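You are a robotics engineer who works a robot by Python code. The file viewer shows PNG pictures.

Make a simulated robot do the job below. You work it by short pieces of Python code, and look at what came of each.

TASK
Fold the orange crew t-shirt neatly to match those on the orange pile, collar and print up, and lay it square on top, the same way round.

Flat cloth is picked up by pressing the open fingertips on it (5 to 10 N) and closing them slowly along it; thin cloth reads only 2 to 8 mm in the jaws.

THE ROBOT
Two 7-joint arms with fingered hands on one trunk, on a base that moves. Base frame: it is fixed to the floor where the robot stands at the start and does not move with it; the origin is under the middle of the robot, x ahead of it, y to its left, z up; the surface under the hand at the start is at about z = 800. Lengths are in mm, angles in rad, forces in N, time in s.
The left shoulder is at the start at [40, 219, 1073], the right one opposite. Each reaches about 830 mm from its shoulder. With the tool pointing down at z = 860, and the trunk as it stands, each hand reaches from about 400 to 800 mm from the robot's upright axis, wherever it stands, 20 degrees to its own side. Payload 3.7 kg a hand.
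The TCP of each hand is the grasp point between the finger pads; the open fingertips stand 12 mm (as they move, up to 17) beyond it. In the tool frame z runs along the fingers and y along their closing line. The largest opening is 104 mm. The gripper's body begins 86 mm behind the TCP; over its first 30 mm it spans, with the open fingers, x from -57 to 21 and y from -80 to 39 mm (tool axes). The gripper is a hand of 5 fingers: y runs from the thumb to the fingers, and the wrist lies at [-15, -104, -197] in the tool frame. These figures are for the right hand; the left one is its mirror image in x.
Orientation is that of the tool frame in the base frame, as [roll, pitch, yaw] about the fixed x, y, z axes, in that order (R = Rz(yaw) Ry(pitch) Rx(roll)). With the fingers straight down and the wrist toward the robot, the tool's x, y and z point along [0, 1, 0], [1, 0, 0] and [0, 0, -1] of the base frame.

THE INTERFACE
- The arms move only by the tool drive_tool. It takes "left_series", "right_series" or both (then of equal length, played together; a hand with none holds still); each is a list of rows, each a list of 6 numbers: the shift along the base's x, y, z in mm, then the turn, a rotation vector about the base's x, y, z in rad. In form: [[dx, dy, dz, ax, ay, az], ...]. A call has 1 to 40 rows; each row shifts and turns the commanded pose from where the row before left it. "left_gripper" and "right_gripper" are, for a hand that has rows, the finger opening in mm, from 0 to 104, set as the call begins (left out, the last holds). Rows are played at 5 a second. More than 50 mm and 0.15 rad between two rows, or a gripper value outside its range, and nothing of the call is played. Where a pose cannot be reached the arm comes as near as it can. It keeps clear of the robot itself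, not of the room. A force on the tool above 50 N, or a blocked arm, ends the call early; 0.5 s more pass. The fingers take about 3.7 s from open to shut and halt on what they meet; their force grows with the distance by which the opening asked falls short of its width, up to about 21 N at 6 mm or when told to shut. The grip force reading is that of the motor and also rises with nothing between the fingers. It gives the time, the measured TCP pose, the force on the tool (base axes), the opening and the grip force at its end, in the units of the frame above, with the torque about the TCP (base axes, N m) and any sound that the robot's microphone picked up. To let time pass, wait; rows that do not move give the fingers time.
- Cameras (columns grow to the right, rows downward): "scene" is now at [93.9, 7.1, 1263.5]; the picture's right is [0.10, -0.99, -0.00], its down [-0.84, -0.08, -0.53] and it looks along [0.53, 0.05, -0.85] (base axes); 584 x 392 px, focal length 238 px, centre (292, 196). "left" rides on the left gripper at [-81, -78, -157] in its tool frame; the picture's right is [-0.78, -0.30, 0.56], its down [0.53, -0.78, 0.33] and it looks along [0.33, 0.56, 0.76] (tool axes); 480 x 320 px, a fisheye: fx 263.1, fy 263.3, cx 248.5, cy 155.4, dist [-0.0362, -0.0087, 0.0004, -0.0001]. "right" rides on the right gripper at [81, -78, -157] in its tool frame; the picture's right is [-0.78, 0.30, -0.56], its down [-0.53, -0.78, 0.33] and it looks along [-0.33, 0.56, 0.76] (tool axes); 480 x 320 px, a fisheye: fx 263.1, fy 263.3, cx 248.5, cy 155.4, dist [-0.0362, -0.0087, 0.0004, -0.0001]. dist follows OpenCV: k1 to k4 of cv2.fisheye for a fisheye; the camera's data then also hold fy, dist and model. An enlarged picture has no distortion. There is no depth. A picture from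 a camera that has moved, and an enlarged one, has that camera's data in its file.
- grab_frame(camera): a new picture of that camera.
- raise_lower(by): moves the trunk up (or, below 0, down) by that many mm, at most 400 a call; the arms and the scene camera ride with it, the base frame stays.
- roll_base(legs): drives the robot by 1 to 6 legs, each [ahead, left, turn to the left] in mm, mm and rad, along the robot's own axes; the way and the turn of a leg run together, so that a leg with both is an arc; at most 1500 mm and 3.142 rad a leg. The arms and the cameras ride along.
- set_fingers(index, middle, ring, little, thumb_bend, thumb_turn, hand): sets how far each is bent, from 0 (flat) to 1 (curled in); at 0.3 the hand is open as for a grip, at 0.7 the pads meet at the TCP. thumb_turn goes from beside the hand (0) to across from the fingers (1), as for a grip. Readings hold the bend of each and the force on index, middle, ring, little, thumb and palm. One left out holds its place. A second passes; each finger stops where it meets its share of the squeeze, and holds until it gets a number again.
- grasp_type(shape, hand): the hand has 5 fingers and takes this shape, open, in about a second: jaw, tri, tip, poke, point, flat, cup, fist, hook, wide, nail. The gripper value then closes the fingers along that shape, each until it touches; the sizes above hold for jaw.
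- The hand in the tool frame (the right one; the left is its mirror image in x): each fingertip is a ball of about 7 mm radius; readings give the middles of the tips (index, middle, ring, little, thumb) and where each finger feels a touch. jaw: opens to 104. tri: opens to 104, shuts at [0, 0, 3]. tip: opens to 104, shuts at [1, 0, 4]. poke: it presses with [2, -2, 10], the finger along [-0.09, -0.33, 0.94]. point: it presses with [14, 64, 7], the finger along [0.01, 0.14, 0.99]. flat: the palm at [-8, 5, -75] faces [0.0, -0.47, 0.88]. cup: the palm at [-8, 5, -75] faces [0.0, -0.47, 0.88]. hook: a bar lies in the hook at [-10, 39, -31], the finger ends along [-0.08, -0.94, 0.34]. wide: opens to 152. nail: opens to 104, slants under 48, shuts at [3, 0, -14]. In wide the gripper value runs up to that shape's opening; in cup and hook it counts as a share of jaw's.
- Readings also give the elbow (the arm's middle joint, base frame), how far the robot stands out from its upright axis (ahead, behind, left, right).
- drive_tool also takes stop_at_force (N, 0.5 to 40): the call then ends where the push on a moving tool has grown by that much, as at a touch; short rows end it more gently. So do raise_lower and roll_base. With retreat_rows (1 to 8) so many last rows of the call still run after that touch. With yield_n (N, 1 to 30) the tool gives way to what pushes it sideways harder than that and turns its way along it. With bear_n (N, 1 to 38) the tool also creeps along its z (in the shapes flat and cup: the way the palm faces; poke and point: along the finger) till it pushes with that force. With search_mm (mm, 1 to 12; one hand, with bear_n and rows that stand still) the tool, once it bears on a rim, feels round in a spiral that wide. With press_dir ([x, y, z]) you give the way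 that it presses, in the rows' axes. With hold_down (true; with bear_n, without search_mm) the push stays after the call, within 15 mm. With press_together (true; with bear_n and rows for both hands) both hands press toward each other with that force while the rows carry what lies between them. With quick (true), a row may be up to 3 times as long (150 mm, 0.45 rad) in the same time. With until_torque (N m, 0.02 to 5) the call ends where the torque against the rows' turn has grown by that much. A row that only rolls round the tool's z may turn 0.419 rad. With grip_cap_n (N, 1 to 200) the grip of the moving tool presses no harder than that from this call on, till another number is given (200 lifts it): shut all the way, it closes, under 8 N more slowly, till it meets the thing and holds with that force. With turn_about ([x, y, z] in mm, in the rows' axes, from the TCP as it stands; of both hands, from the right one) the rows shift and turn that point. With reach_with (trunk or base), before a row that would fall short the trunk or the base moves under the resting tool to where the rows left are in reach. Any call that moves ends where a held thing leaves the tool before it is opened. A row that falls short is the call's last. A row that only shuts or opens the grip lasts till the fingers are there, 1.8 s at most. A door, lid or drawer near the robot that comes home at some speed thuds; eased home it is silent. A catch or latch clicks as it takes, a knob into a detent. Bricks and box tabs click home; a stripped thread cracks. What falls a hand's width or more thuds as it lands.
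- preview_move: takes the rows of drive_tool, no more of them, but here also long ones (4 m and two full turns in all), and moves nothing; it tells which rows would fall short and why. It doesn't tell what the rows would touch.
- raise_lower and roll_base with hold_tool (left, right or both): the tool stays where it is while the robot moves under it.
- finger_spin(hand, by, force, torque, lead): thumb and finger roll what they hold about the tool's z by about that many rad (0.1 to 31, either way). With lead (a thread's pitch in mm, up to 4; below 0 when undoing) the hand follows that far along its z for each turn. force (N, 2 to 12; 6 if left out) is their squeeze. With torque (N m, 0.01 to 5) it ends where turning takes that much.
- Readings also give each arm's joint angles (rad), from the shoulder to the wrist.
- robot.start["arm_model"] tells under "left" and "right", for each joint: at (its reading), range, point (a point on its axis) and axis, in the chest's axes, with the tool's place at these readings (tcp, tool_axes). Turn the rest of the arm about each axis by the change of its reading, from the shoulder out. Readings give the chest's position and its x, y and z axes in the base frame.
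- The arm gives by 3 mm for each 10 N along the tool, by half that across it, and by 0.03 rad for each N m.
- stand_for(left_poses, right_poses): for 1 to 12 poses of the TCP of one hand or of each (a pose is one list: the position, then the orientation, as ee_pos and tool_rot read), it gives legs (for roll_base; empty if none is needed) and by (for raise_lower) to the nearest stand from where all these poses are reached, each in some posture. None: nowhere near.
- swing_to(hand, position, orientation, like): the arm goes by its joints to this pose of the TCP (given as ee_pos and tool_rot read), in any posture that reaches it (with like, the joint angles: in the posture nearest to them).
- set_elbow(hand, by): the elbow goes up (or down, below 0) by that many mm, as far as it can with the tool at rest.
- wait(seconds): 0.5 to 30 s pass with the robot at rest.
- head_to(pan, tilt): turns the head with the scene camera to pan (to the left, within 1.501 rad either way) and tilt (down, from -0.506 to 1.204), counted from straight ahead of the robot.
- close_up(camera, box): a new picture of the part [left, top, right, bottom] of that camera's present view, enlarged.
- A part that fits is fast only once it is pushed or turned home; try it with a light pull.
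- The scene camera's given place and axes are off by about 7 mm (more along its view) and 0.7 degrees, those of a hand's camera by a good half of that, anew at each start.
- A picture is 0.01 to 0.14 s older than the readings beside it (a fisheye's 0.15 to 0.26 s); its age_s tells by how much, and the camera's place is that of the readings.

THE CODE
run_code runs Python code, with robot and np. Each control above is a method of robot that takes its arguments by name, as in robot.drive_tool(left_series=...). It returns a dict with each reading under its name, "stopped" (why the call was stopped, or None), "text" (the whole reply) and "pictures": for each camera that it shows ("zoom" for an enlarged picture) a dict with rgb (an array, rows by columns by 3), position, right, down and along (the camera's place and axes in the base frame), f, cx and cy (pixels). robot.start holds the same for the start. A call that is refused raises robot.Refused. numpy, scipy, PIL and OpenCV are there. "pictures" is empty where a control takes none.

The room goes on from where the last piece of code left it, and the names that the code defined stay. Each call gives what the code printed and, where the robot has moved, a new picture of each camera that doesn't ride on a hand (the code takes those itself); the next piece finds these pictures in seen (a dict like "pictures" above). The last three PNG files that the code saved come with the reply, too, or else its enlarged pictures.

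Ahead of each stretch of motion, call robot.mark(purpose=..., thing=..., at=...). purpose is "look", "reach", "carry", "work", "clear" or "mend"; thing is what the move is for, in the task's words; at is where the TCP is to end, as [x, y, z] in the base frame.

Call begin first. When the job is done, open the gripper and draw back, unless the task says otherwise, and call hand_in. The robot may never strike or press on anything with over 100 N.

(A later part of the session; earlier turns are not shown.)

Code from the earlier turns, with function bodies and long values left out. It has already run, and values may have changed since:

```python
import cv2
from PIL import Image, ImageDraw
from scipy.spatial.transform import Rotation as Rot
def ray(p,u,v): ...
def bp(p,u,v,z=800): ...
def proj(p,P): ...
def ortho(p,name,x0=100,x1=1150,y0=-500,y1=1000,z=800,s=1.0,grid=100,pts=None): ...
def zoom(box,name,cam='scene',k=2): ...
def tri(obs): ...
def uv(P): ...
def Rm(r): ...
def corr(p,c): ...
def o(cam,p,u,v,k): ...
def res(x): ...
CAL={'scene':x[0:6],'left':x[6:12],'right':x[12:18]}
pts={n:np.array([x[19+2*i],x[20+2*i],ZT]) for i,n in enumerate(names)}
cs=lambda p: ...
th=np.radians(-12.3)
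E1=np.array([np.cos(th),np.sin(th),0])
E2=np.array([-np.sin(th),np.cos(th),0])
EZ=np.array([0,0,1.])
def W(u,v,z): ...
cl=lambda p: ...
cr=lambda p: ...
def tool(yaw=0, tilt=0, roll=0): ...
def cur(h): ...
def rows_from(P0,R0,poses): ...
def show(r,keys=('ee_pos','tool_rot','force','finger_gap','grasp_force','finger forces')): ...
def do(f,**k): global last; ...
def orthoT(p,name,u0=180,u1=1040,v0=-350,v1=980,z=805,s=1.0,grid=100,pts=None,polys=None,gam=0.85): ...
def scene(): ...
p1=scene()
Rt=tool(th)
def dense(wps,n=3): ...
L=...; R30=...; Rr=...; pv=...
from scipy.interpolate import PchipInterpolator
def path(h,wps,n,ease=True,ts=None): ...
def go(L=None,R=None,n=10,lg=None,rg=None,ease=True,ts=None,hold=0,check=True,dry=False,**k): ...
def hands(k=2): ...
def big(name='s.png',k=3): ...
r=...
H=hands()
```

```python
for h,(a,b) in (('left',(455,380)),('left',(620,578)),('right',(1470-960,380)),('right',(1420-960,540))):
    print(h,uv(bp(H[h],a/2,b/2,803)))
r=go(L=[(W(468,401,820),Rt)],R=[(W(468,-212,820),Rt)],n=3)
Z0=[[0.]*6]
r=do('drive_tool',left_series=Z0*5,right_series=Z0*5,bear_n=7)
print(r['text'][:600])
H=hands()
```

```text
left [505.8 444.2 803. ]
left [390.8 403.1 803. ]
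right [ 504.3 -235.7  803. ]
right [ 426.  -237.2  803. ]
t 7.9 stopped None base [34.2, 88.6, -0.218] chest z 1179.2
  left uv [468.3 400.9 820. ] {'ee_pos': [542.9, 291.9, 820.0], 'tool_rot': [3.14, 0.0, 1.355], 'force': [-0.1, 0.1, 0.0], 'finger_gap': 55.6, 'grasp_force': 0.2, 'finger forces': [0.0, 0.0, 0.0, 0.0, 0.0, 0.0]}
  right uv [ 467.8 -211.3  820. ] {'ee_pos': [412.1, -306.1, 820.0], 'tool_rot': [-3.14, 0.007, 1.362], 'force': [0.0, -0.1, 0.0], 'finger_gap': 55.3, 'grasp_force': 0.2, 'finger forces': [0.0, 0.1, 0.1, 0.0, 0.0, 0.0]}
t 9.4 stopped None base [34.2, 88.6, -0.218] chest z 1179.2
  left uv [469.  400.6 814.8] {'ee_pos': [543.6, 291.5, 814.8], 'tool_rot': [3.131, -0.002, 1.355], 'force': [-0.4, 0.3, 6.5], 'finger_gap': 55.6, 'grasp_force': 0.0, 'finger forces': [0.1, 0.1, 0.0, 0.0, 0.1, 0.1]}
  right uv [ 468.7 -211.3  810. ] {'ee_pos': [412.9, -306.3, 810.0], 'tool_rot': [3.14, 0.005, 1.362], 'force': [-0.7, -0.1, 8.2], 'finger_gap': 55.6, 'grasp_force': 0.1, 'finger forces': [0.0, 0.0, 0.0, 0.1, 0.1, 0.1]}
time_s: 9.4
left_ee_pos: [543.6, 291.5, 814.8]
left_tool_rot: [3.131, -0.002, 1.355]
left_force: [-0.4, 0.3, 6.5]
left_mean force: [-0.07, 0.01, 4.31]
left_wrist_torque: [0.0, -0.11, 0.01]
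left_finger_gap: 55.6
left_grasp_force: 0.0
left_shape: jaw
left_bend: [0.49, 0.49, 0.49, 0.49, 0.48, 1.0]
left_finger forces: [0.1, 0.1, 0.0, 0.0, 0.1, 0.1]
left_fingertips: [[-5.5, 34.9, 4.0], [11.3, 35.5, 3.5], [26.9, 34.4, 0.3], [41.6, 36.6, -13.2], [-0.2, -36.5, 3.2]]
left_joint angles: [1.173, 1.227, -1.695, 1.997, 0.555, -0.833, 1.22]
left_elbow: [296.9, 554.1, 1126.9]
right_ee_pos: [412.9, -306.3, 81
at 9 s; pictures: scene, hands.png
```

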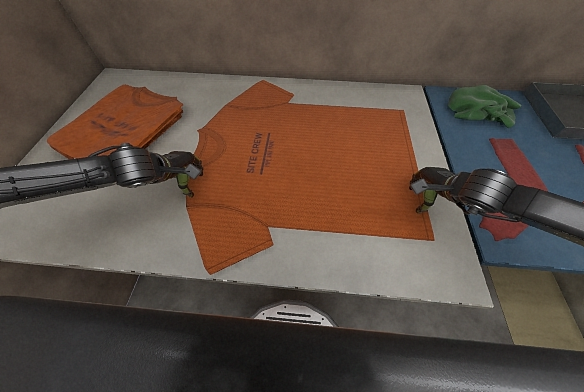

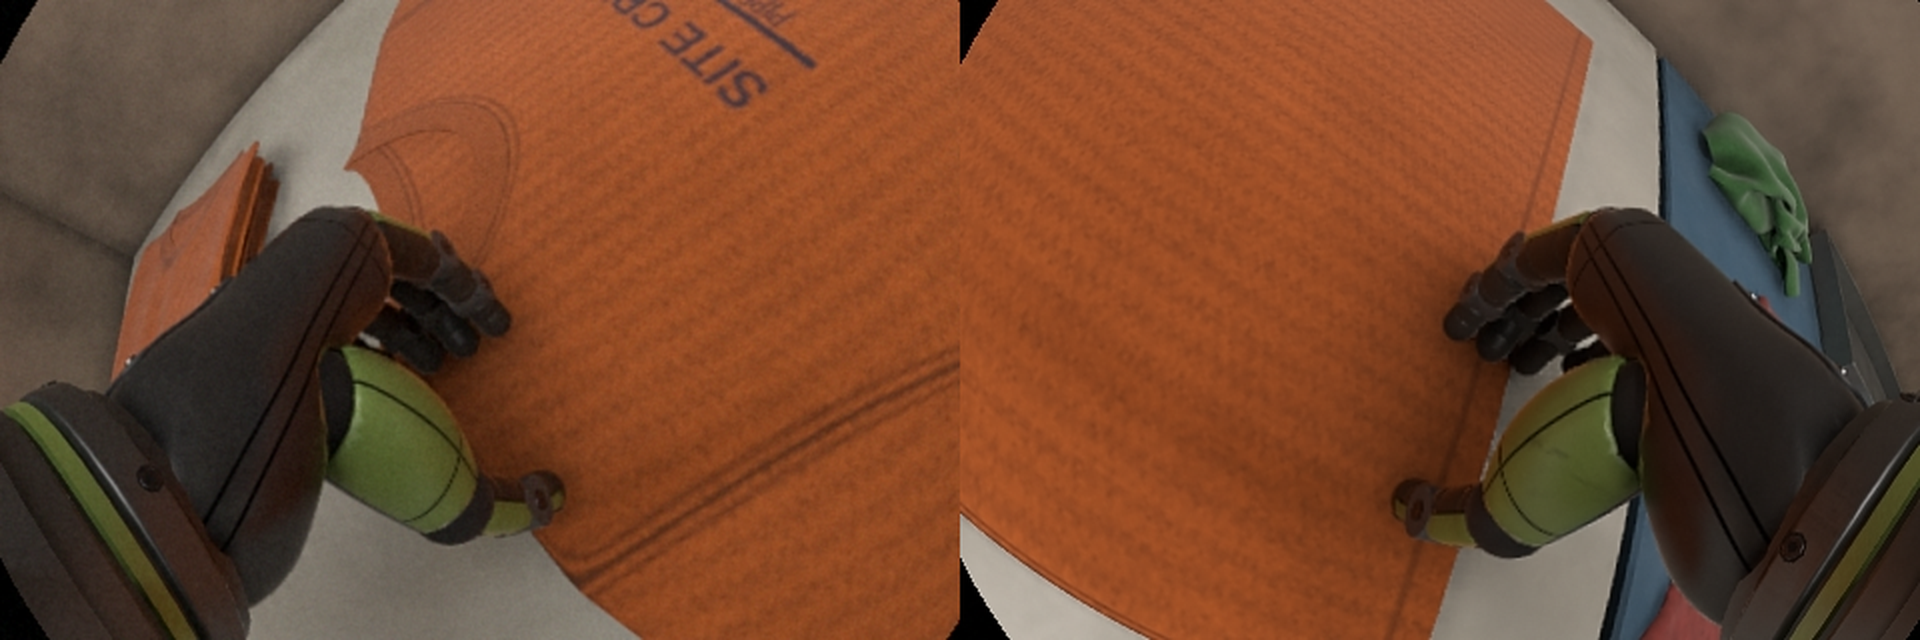

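```python
r=do('drive_tool',left_series=Z0*11,right_series=Z0*11,left_gripper=0,right_gripper=0,bear_n=7)
print(r['left_fingertips'],r['right_fingertips'])
H=hands();p=big()
```

```text
t 14.6 stopped None base [34.2, 88.6, -0.218] chest z 1179.1
  left uv [468.6 400.5 816.2] {'ee_pos': [543.2, 291.5, 816.2], 'tool_rot': [3.14, 0.0, 1.36], 'force': [-0.1, -0.5, 5.6], 'finger_gap': 0.0, 'grasp_force': 20.8, 'finger forces': [0.0, 0.1, 0.1, 0.1, 0.0, 0.1]}
  right uv [ 468.3 -211.2  809.8] {'ee_pos': [412.6, -306.1, 809.8], 'tool_rot': [3.14, 0.005, 1.363], 'force': [-1.4, -0.4, 7.4], 'finger_gap': 0.0, 'grasp_force': 21.7, 'finger forces': [0.0, 0.0, 0.0, 0.0, 0.1, 0.0]}
[[-8.3, 3.4, 4.7], [10.9, 5.9, 4.9], [26.8, -0.4, 1.5], [41.8, 1.5, -11.4], [-2.0, -11.6, 3.9]] [[6.4, -0.4, 2.7], [-8.5, -2.3, 2.2], [-27.3, 0.1, 0.3], [-43.2, 2.0, -11.6], [0.8, -16.1, 2.8]]
at 15 s; pictures: scene, hands.png, s.png
```

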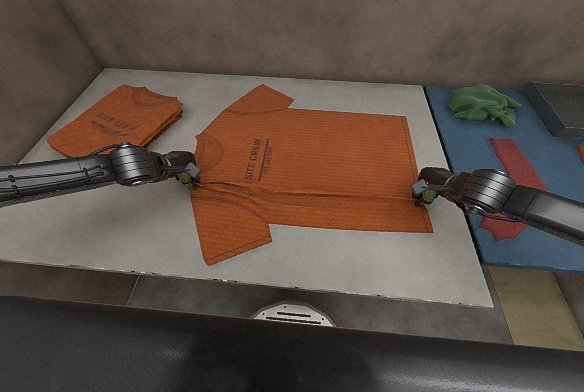

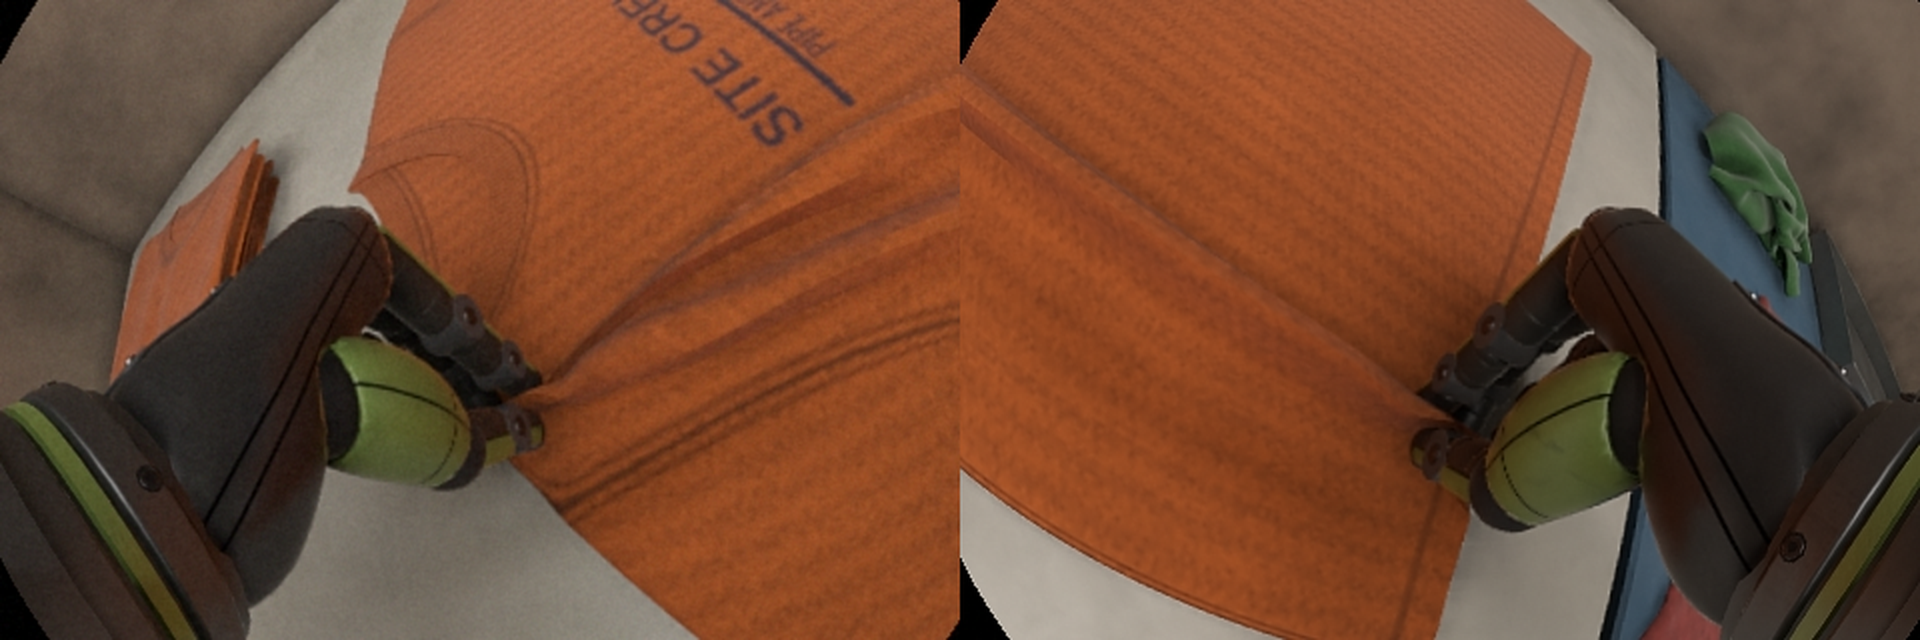

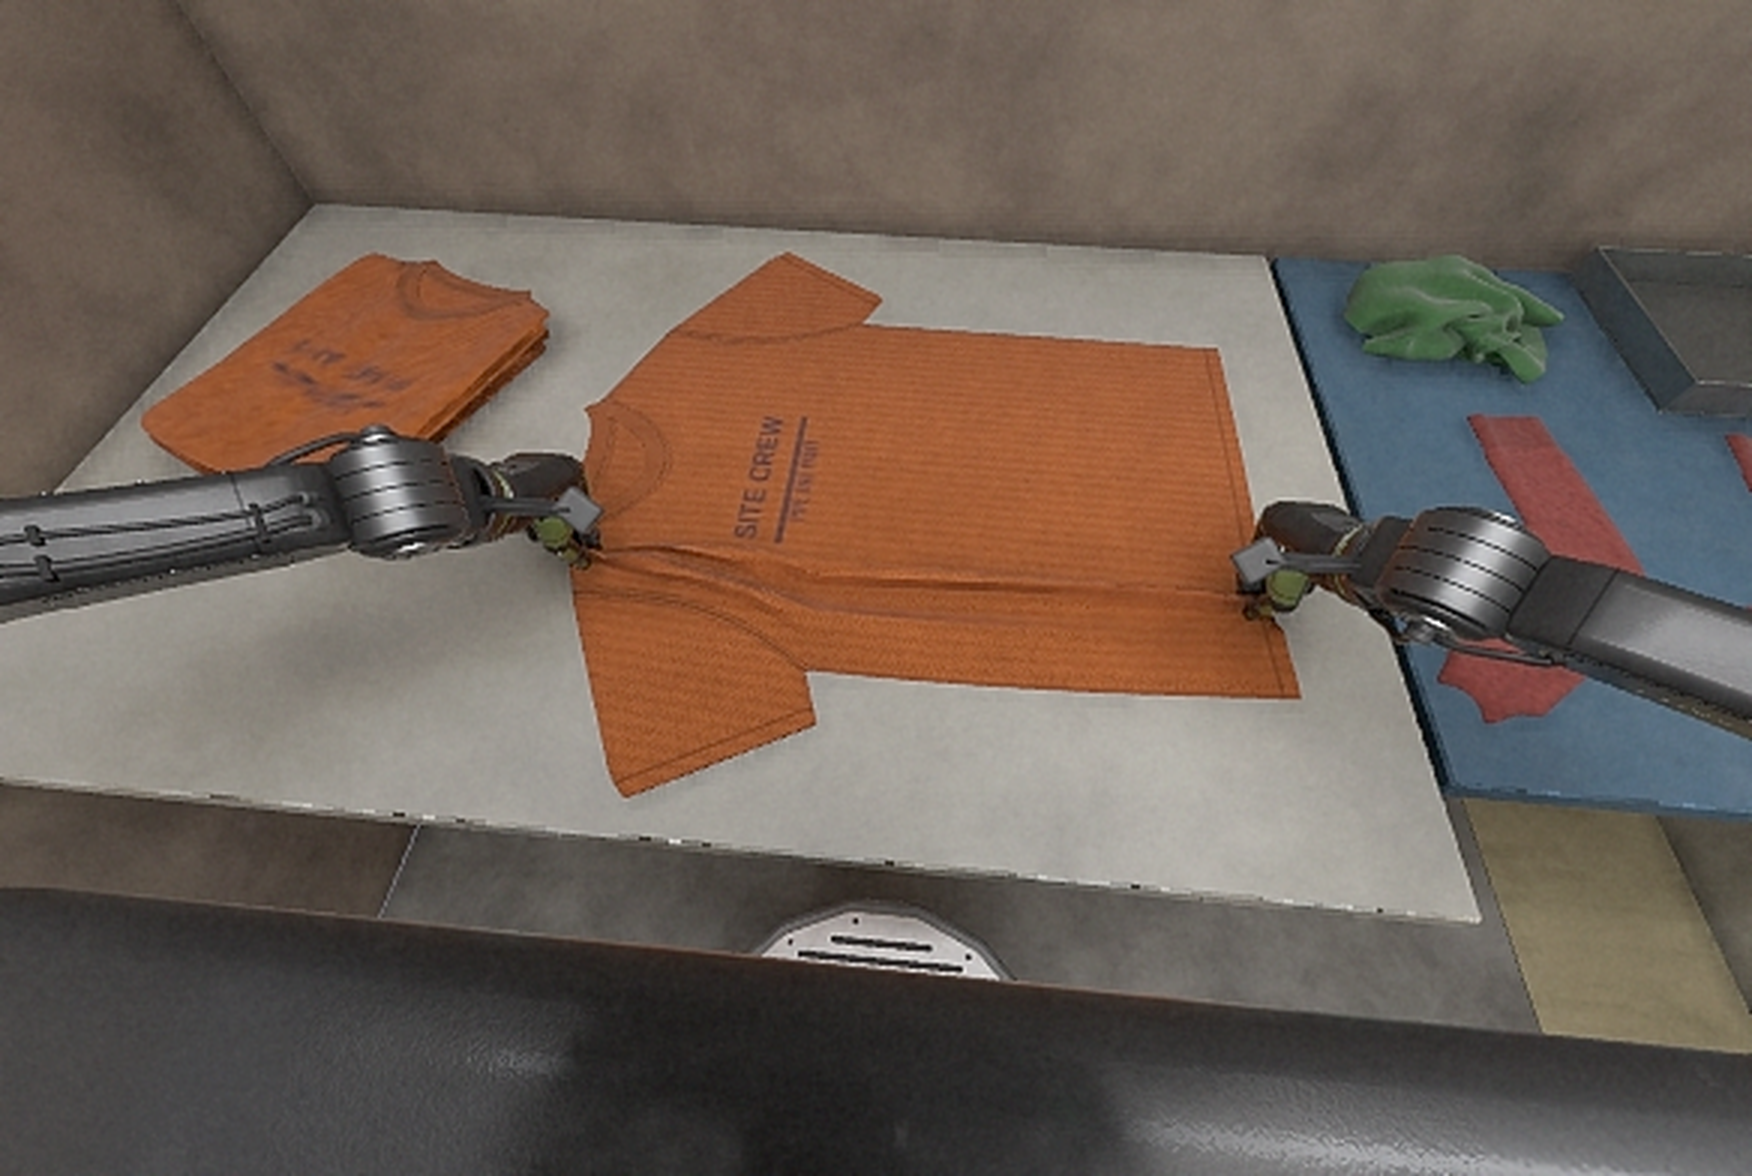

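```python
robot.mark(purpose='work',thing='orange crew t-shirt: fold the near side under',at=[float(a) for a in W(680,402,1080)])
R1=tool(th,0.2)
r=go(L=[(W(474,401,840),Rt),(W(560,403,945),R1)],R=[(W(474,-211,835),Rt),(W(560,-213,940),R1)],n=10)
H=hands();p=big()
```

```text
t 17.5 stopped None base [34.2, 88.6, -0.218] chest z 1179.1
  left uv [558.7 403.5 940.3] {'ee_pos': [631.8, 275.2, 940.3], 'tool_rot': [2.95, -0.003, 1.353], 'force': [-0.3, -0.6, -0.5], 'finger_gap': 0.0, 'grasp_force': 20.6, 'finger forces': [0.0, 0.0, 0.0, 0.0, 0.1, 0.0]}
  right uv [ 560.1 -213.3  935.7] {'ee_pos': [501.8, -327.7, 935.7], 'tool_rot': [2.945, 0.002, 1.354], 'force': [-0.2, 0.6, -0.1], 'finger_gap': 0.0, 'grasp_force': 20.9, 'finger forces': [0.0, 0.0, 0.1, 0.0, 0.1, 0.1]}
at 18 s; pictures: scene, hands.png, s.png
```

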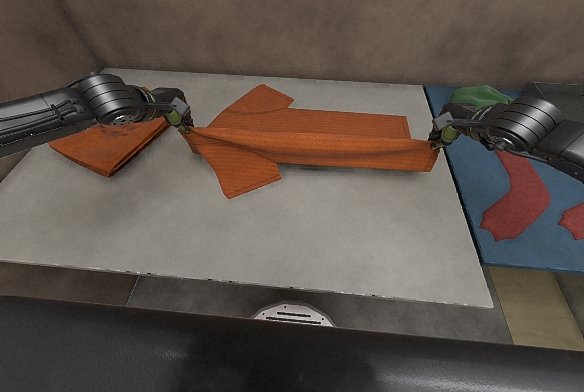

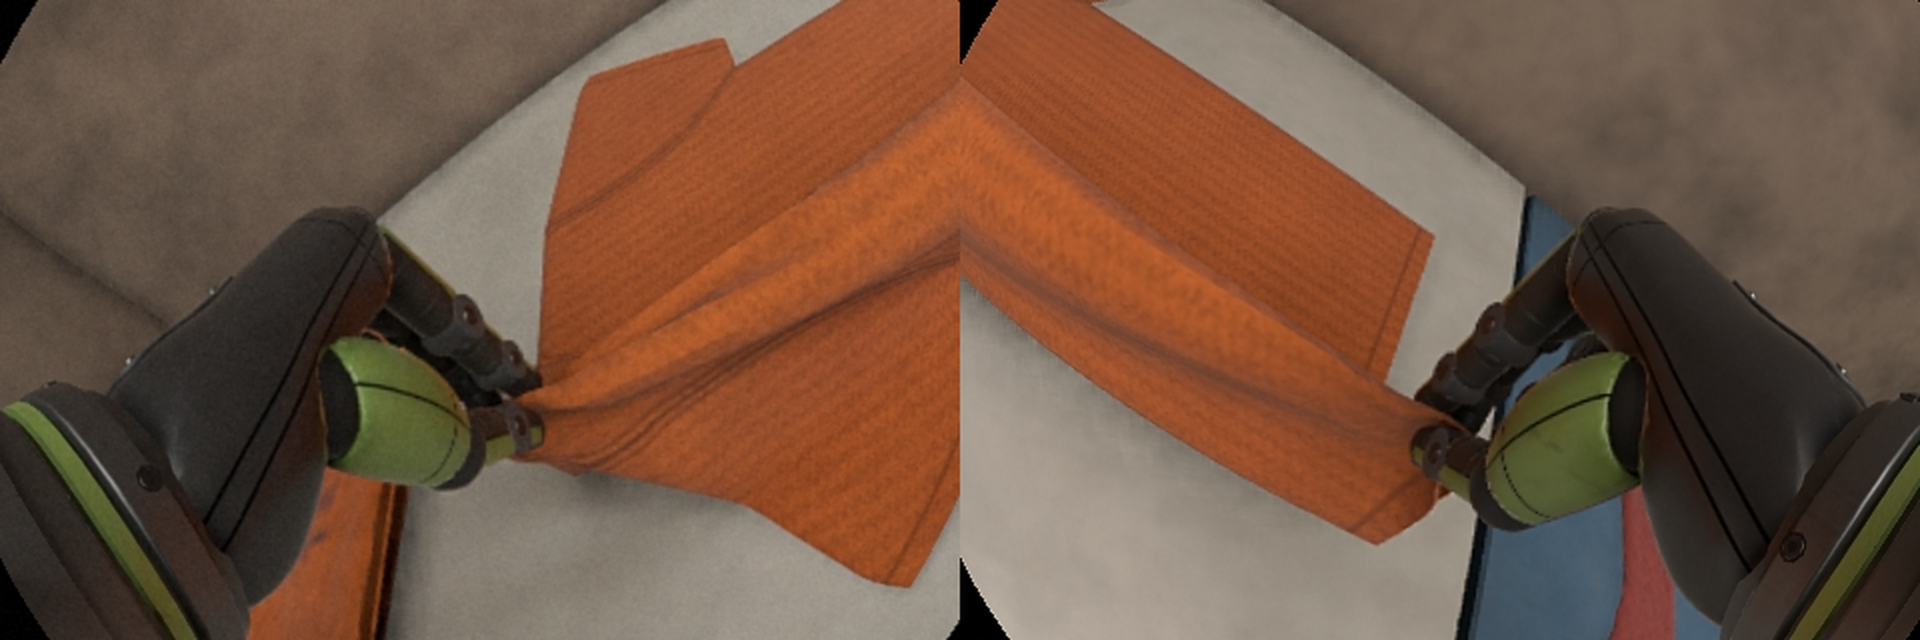

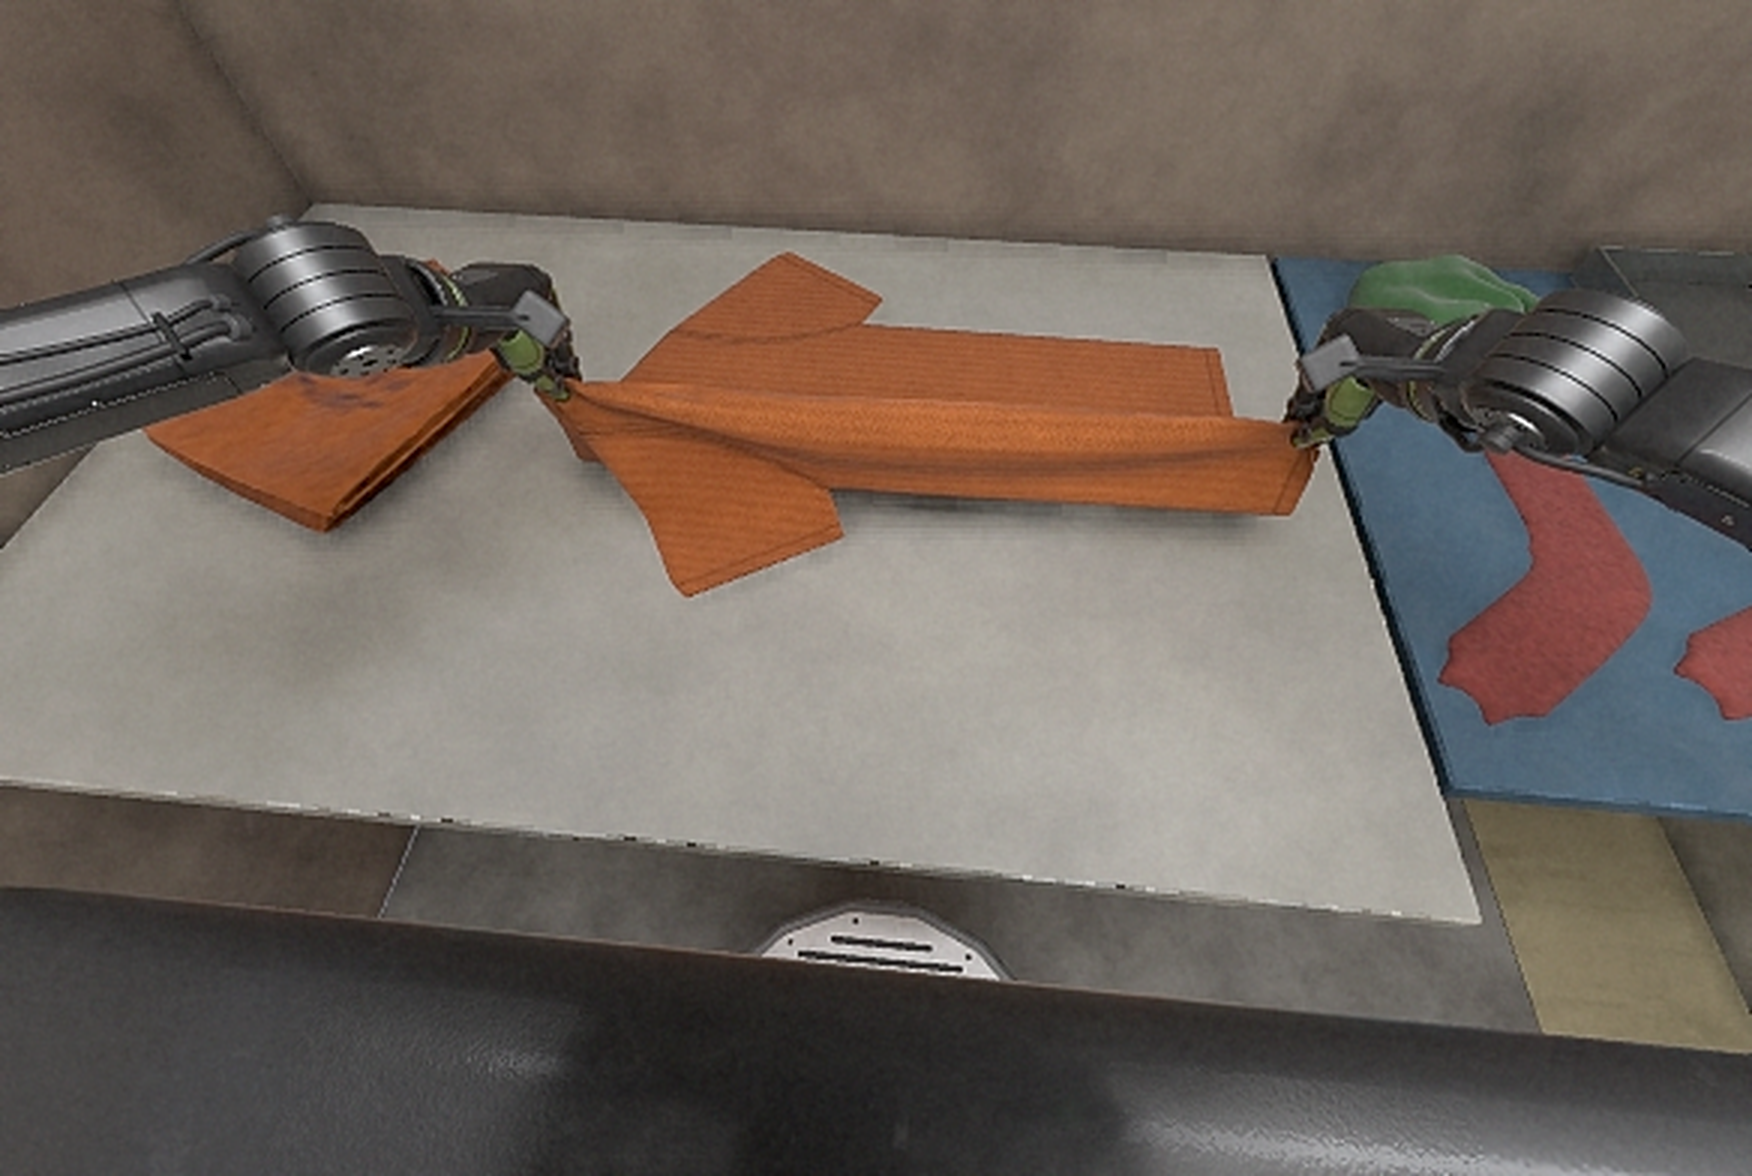

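```python
R2=tool(th,0.42)
r=go(L=[(W(690,405,1085),R2)],R=[(W(690,-215,1080),R2)],n=10)
H=hands();p=big()
```

```text
t 21.0 stopped None base [34.2, 88.6, -0.218] chest z 1178.5
  left uv [ 690.4  404.7 1084.3] {'ee_pos': [760.8, 248.3, 1084.3], 'tool_rot': [2.719, 0.0, 1.356], 'force': [-0.3, -1.2, -0.9], 'finger_gap': 0.0, 'grasp_force': 20.6, 'finger forces': [0.1, 0.1, 0.1, 0.1, 0.1, 0.1]}
  right uv [ 689.2 -215.3 1079.2] {'ee_pos': [627.5, -357.2, 1079.2], 'tool_rot': [2.719, -0.003, 1.359], 'force': [-0.5, 1.0, -0.3], 'finger_gap': 0.0, 'grasp_force': 20.8, 'finger forces': [0.0, 0.1, 0.1, 0.1, 0.0, 0.0]}
at 22 s; pictures: scene, hands.png, s.png
```

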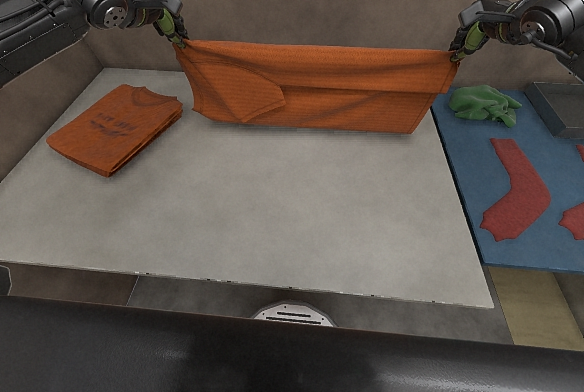

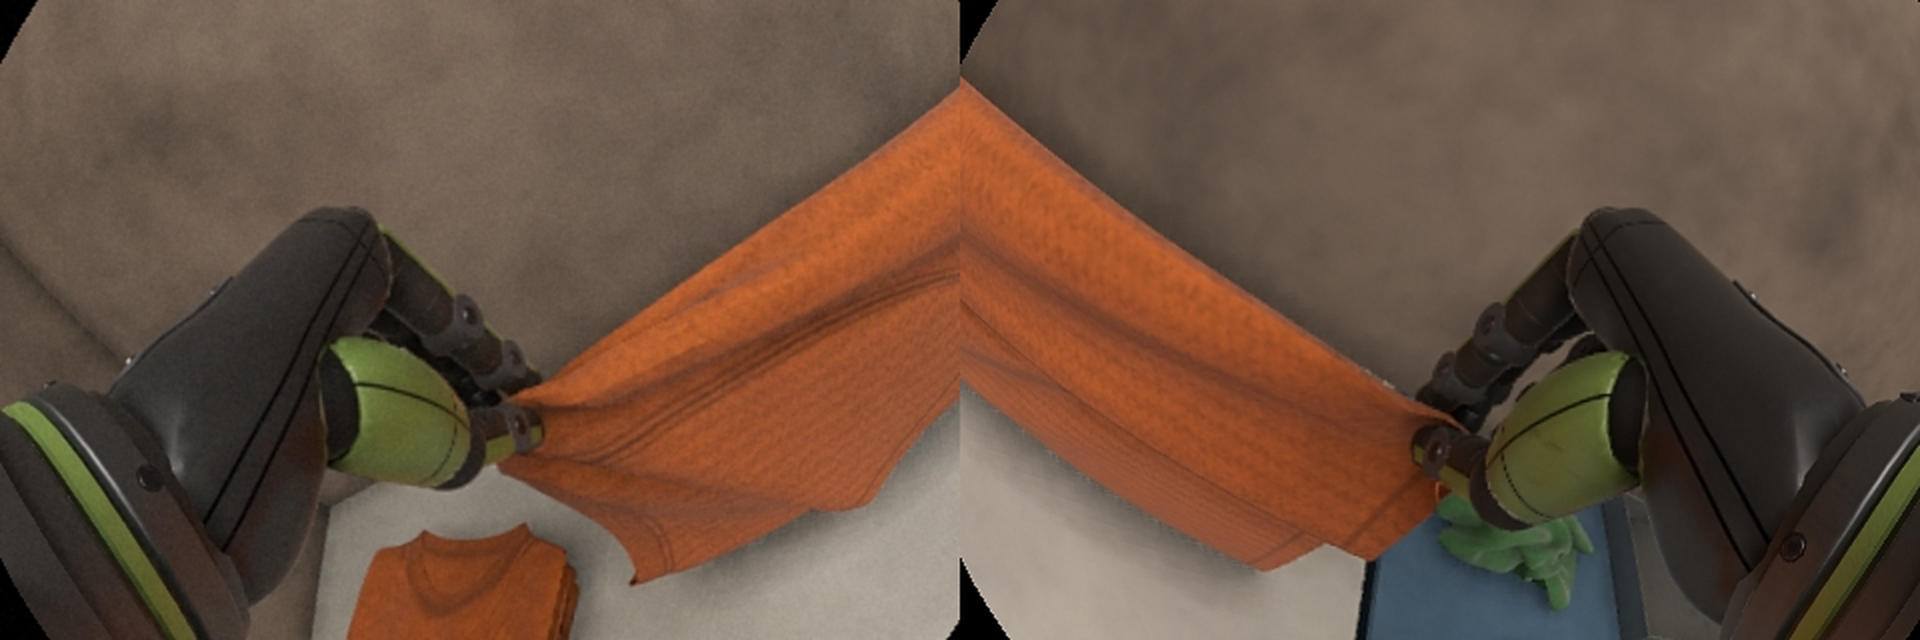

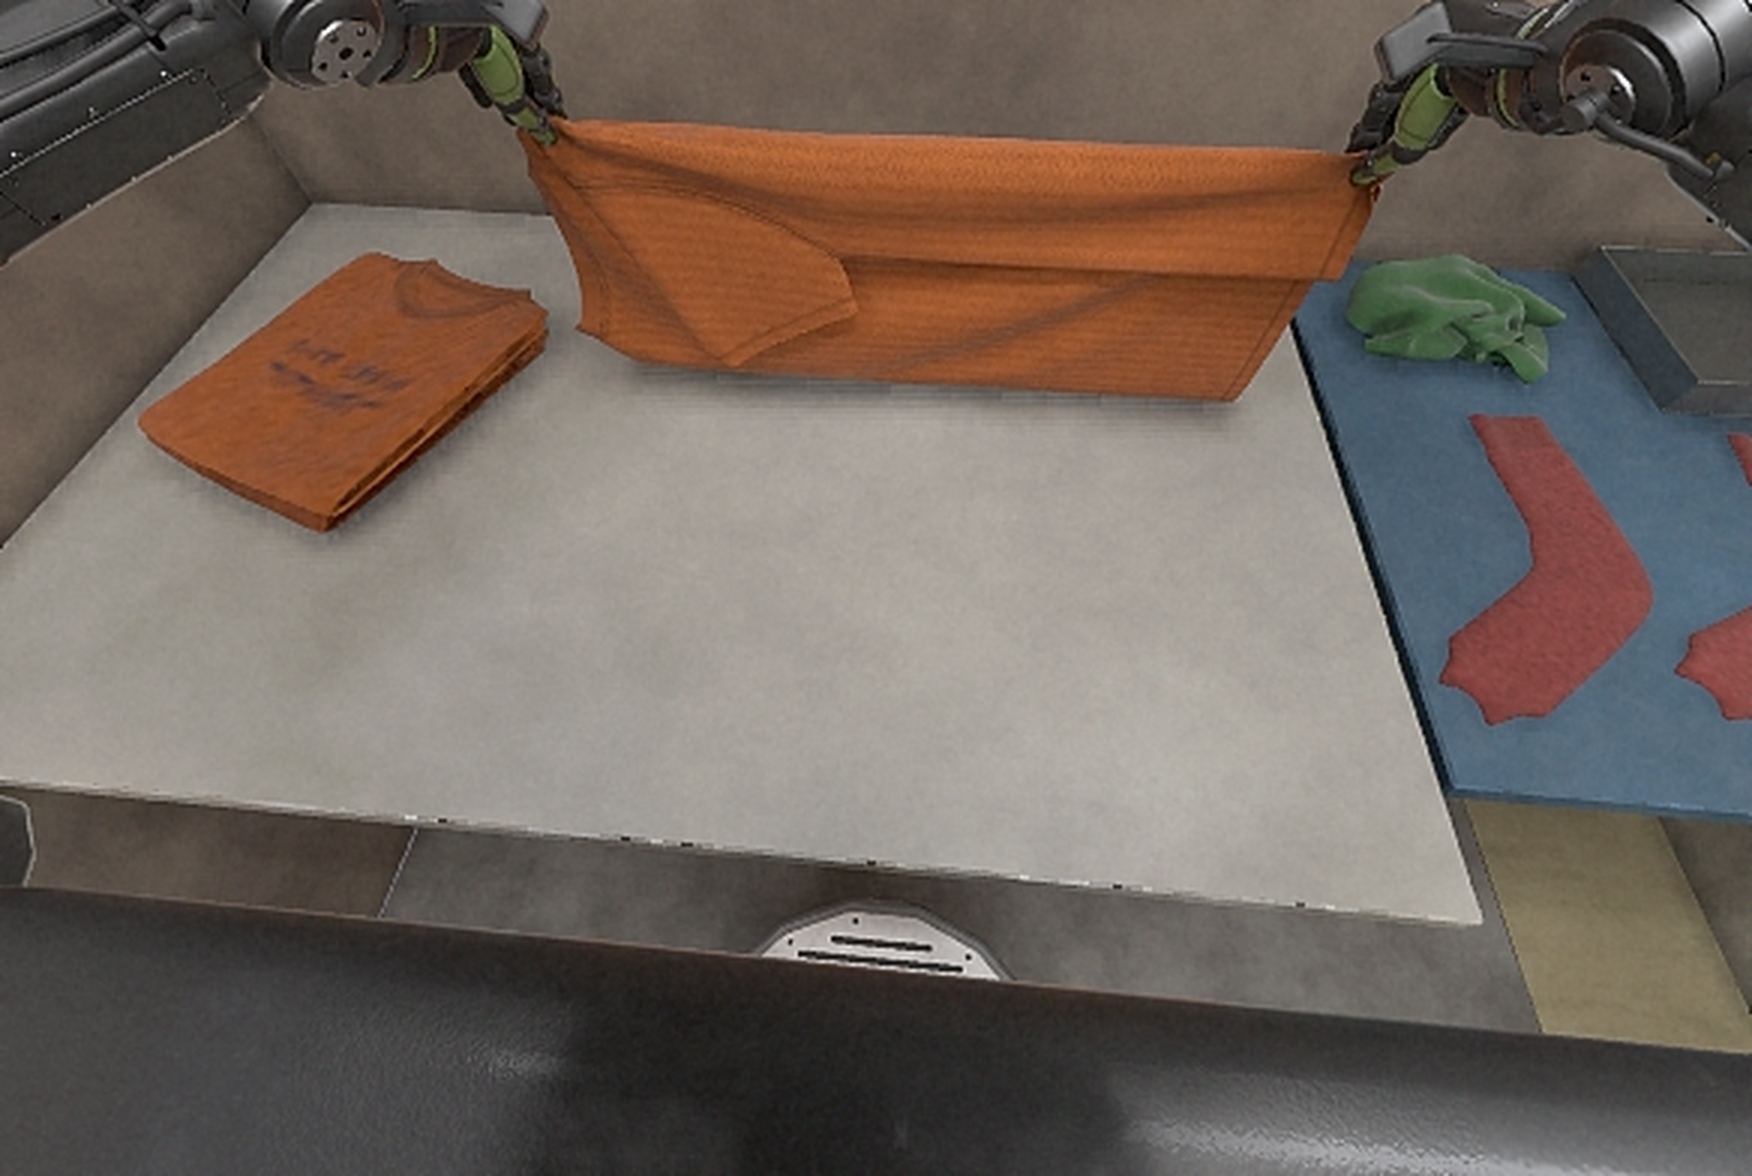

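```python
for n,ob in {'sleeve tip':[(p,727/3,366/3),(H['left'],868/2,503/2)],'flap corner':[(p,1340/3,280/3),(H['right'],412/2,562/2)],'collar':[(p,577/3,328/3),(H['left'],630/2,585/2)]}.items():
    X,e=tri(ob);print(n,uv(X),e)
print(uv(bp(p,1237/3,402/3,812)),uv(bp(p,900/3,383/3,812)),uv(bp(p,650/3,365/3,812)))
```

```text
sleeve tip [668.6 296.2 864.8] [2. 2.]
flap corner [ 667.1 -236.7  995.7] [0.4 0.4]
collar [694.  458.7 878.3] [1.1 1.1]
[ 720.2 -240.2  812. ] [716.7 124.  812. ] [720.2 406.  812. ]
at 22 s; pictures: none, as the robot has not moved
```

```python
robot.mark(purpose='work',thing='orange crew t-shirt: fold the near side under',at=[float(a) for a in W(400,405,826)])
wp=[(640,1030),(520,918),(430,843),(400,827)]
r=go(L=[(W(u,405,z),R2) for u,z in wp],R=[(W(u,-215,z-5),R2) for u,z in wp],n=22)
H=hands();p=big();orthoT(p,'o.png',u0=250,u1=950,v0=-330,v1=560,s=1.5);
```

```text
t 27.8 stopped None base [34.2, 88.6, -0.218] chest z 1179.0
  left uv [399.5 405.8 827.9] {'ee_pos': [476.8, 311.4, 827.9], 'tool_rot': [2.721, 0.0, 1.353], 'force': [0.0, -0.8, 0.1], 'finger_gap': 0.0, 'grasp_force': 20.5, 'finger forces': [0.0, 0.0, 0.1, 0.1, 0.0, 0.0]}
  right uv [ 400.1 -214.6  821.7] {'ee_pos': [345.2, -294.9, 821.7], 'tool_rot': [2.724, 0.005, 1.351], 'force': [-0.6, 0.3, 0.5], 'finger_gap': 0.0, 'grasp_force': 21.4, 'finger forces': [0.0, 0.0, 0.1, 0.1, 0.1, 0.1]}
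at 28 s; pictures: scene, hands.png, s.png, o.png
```

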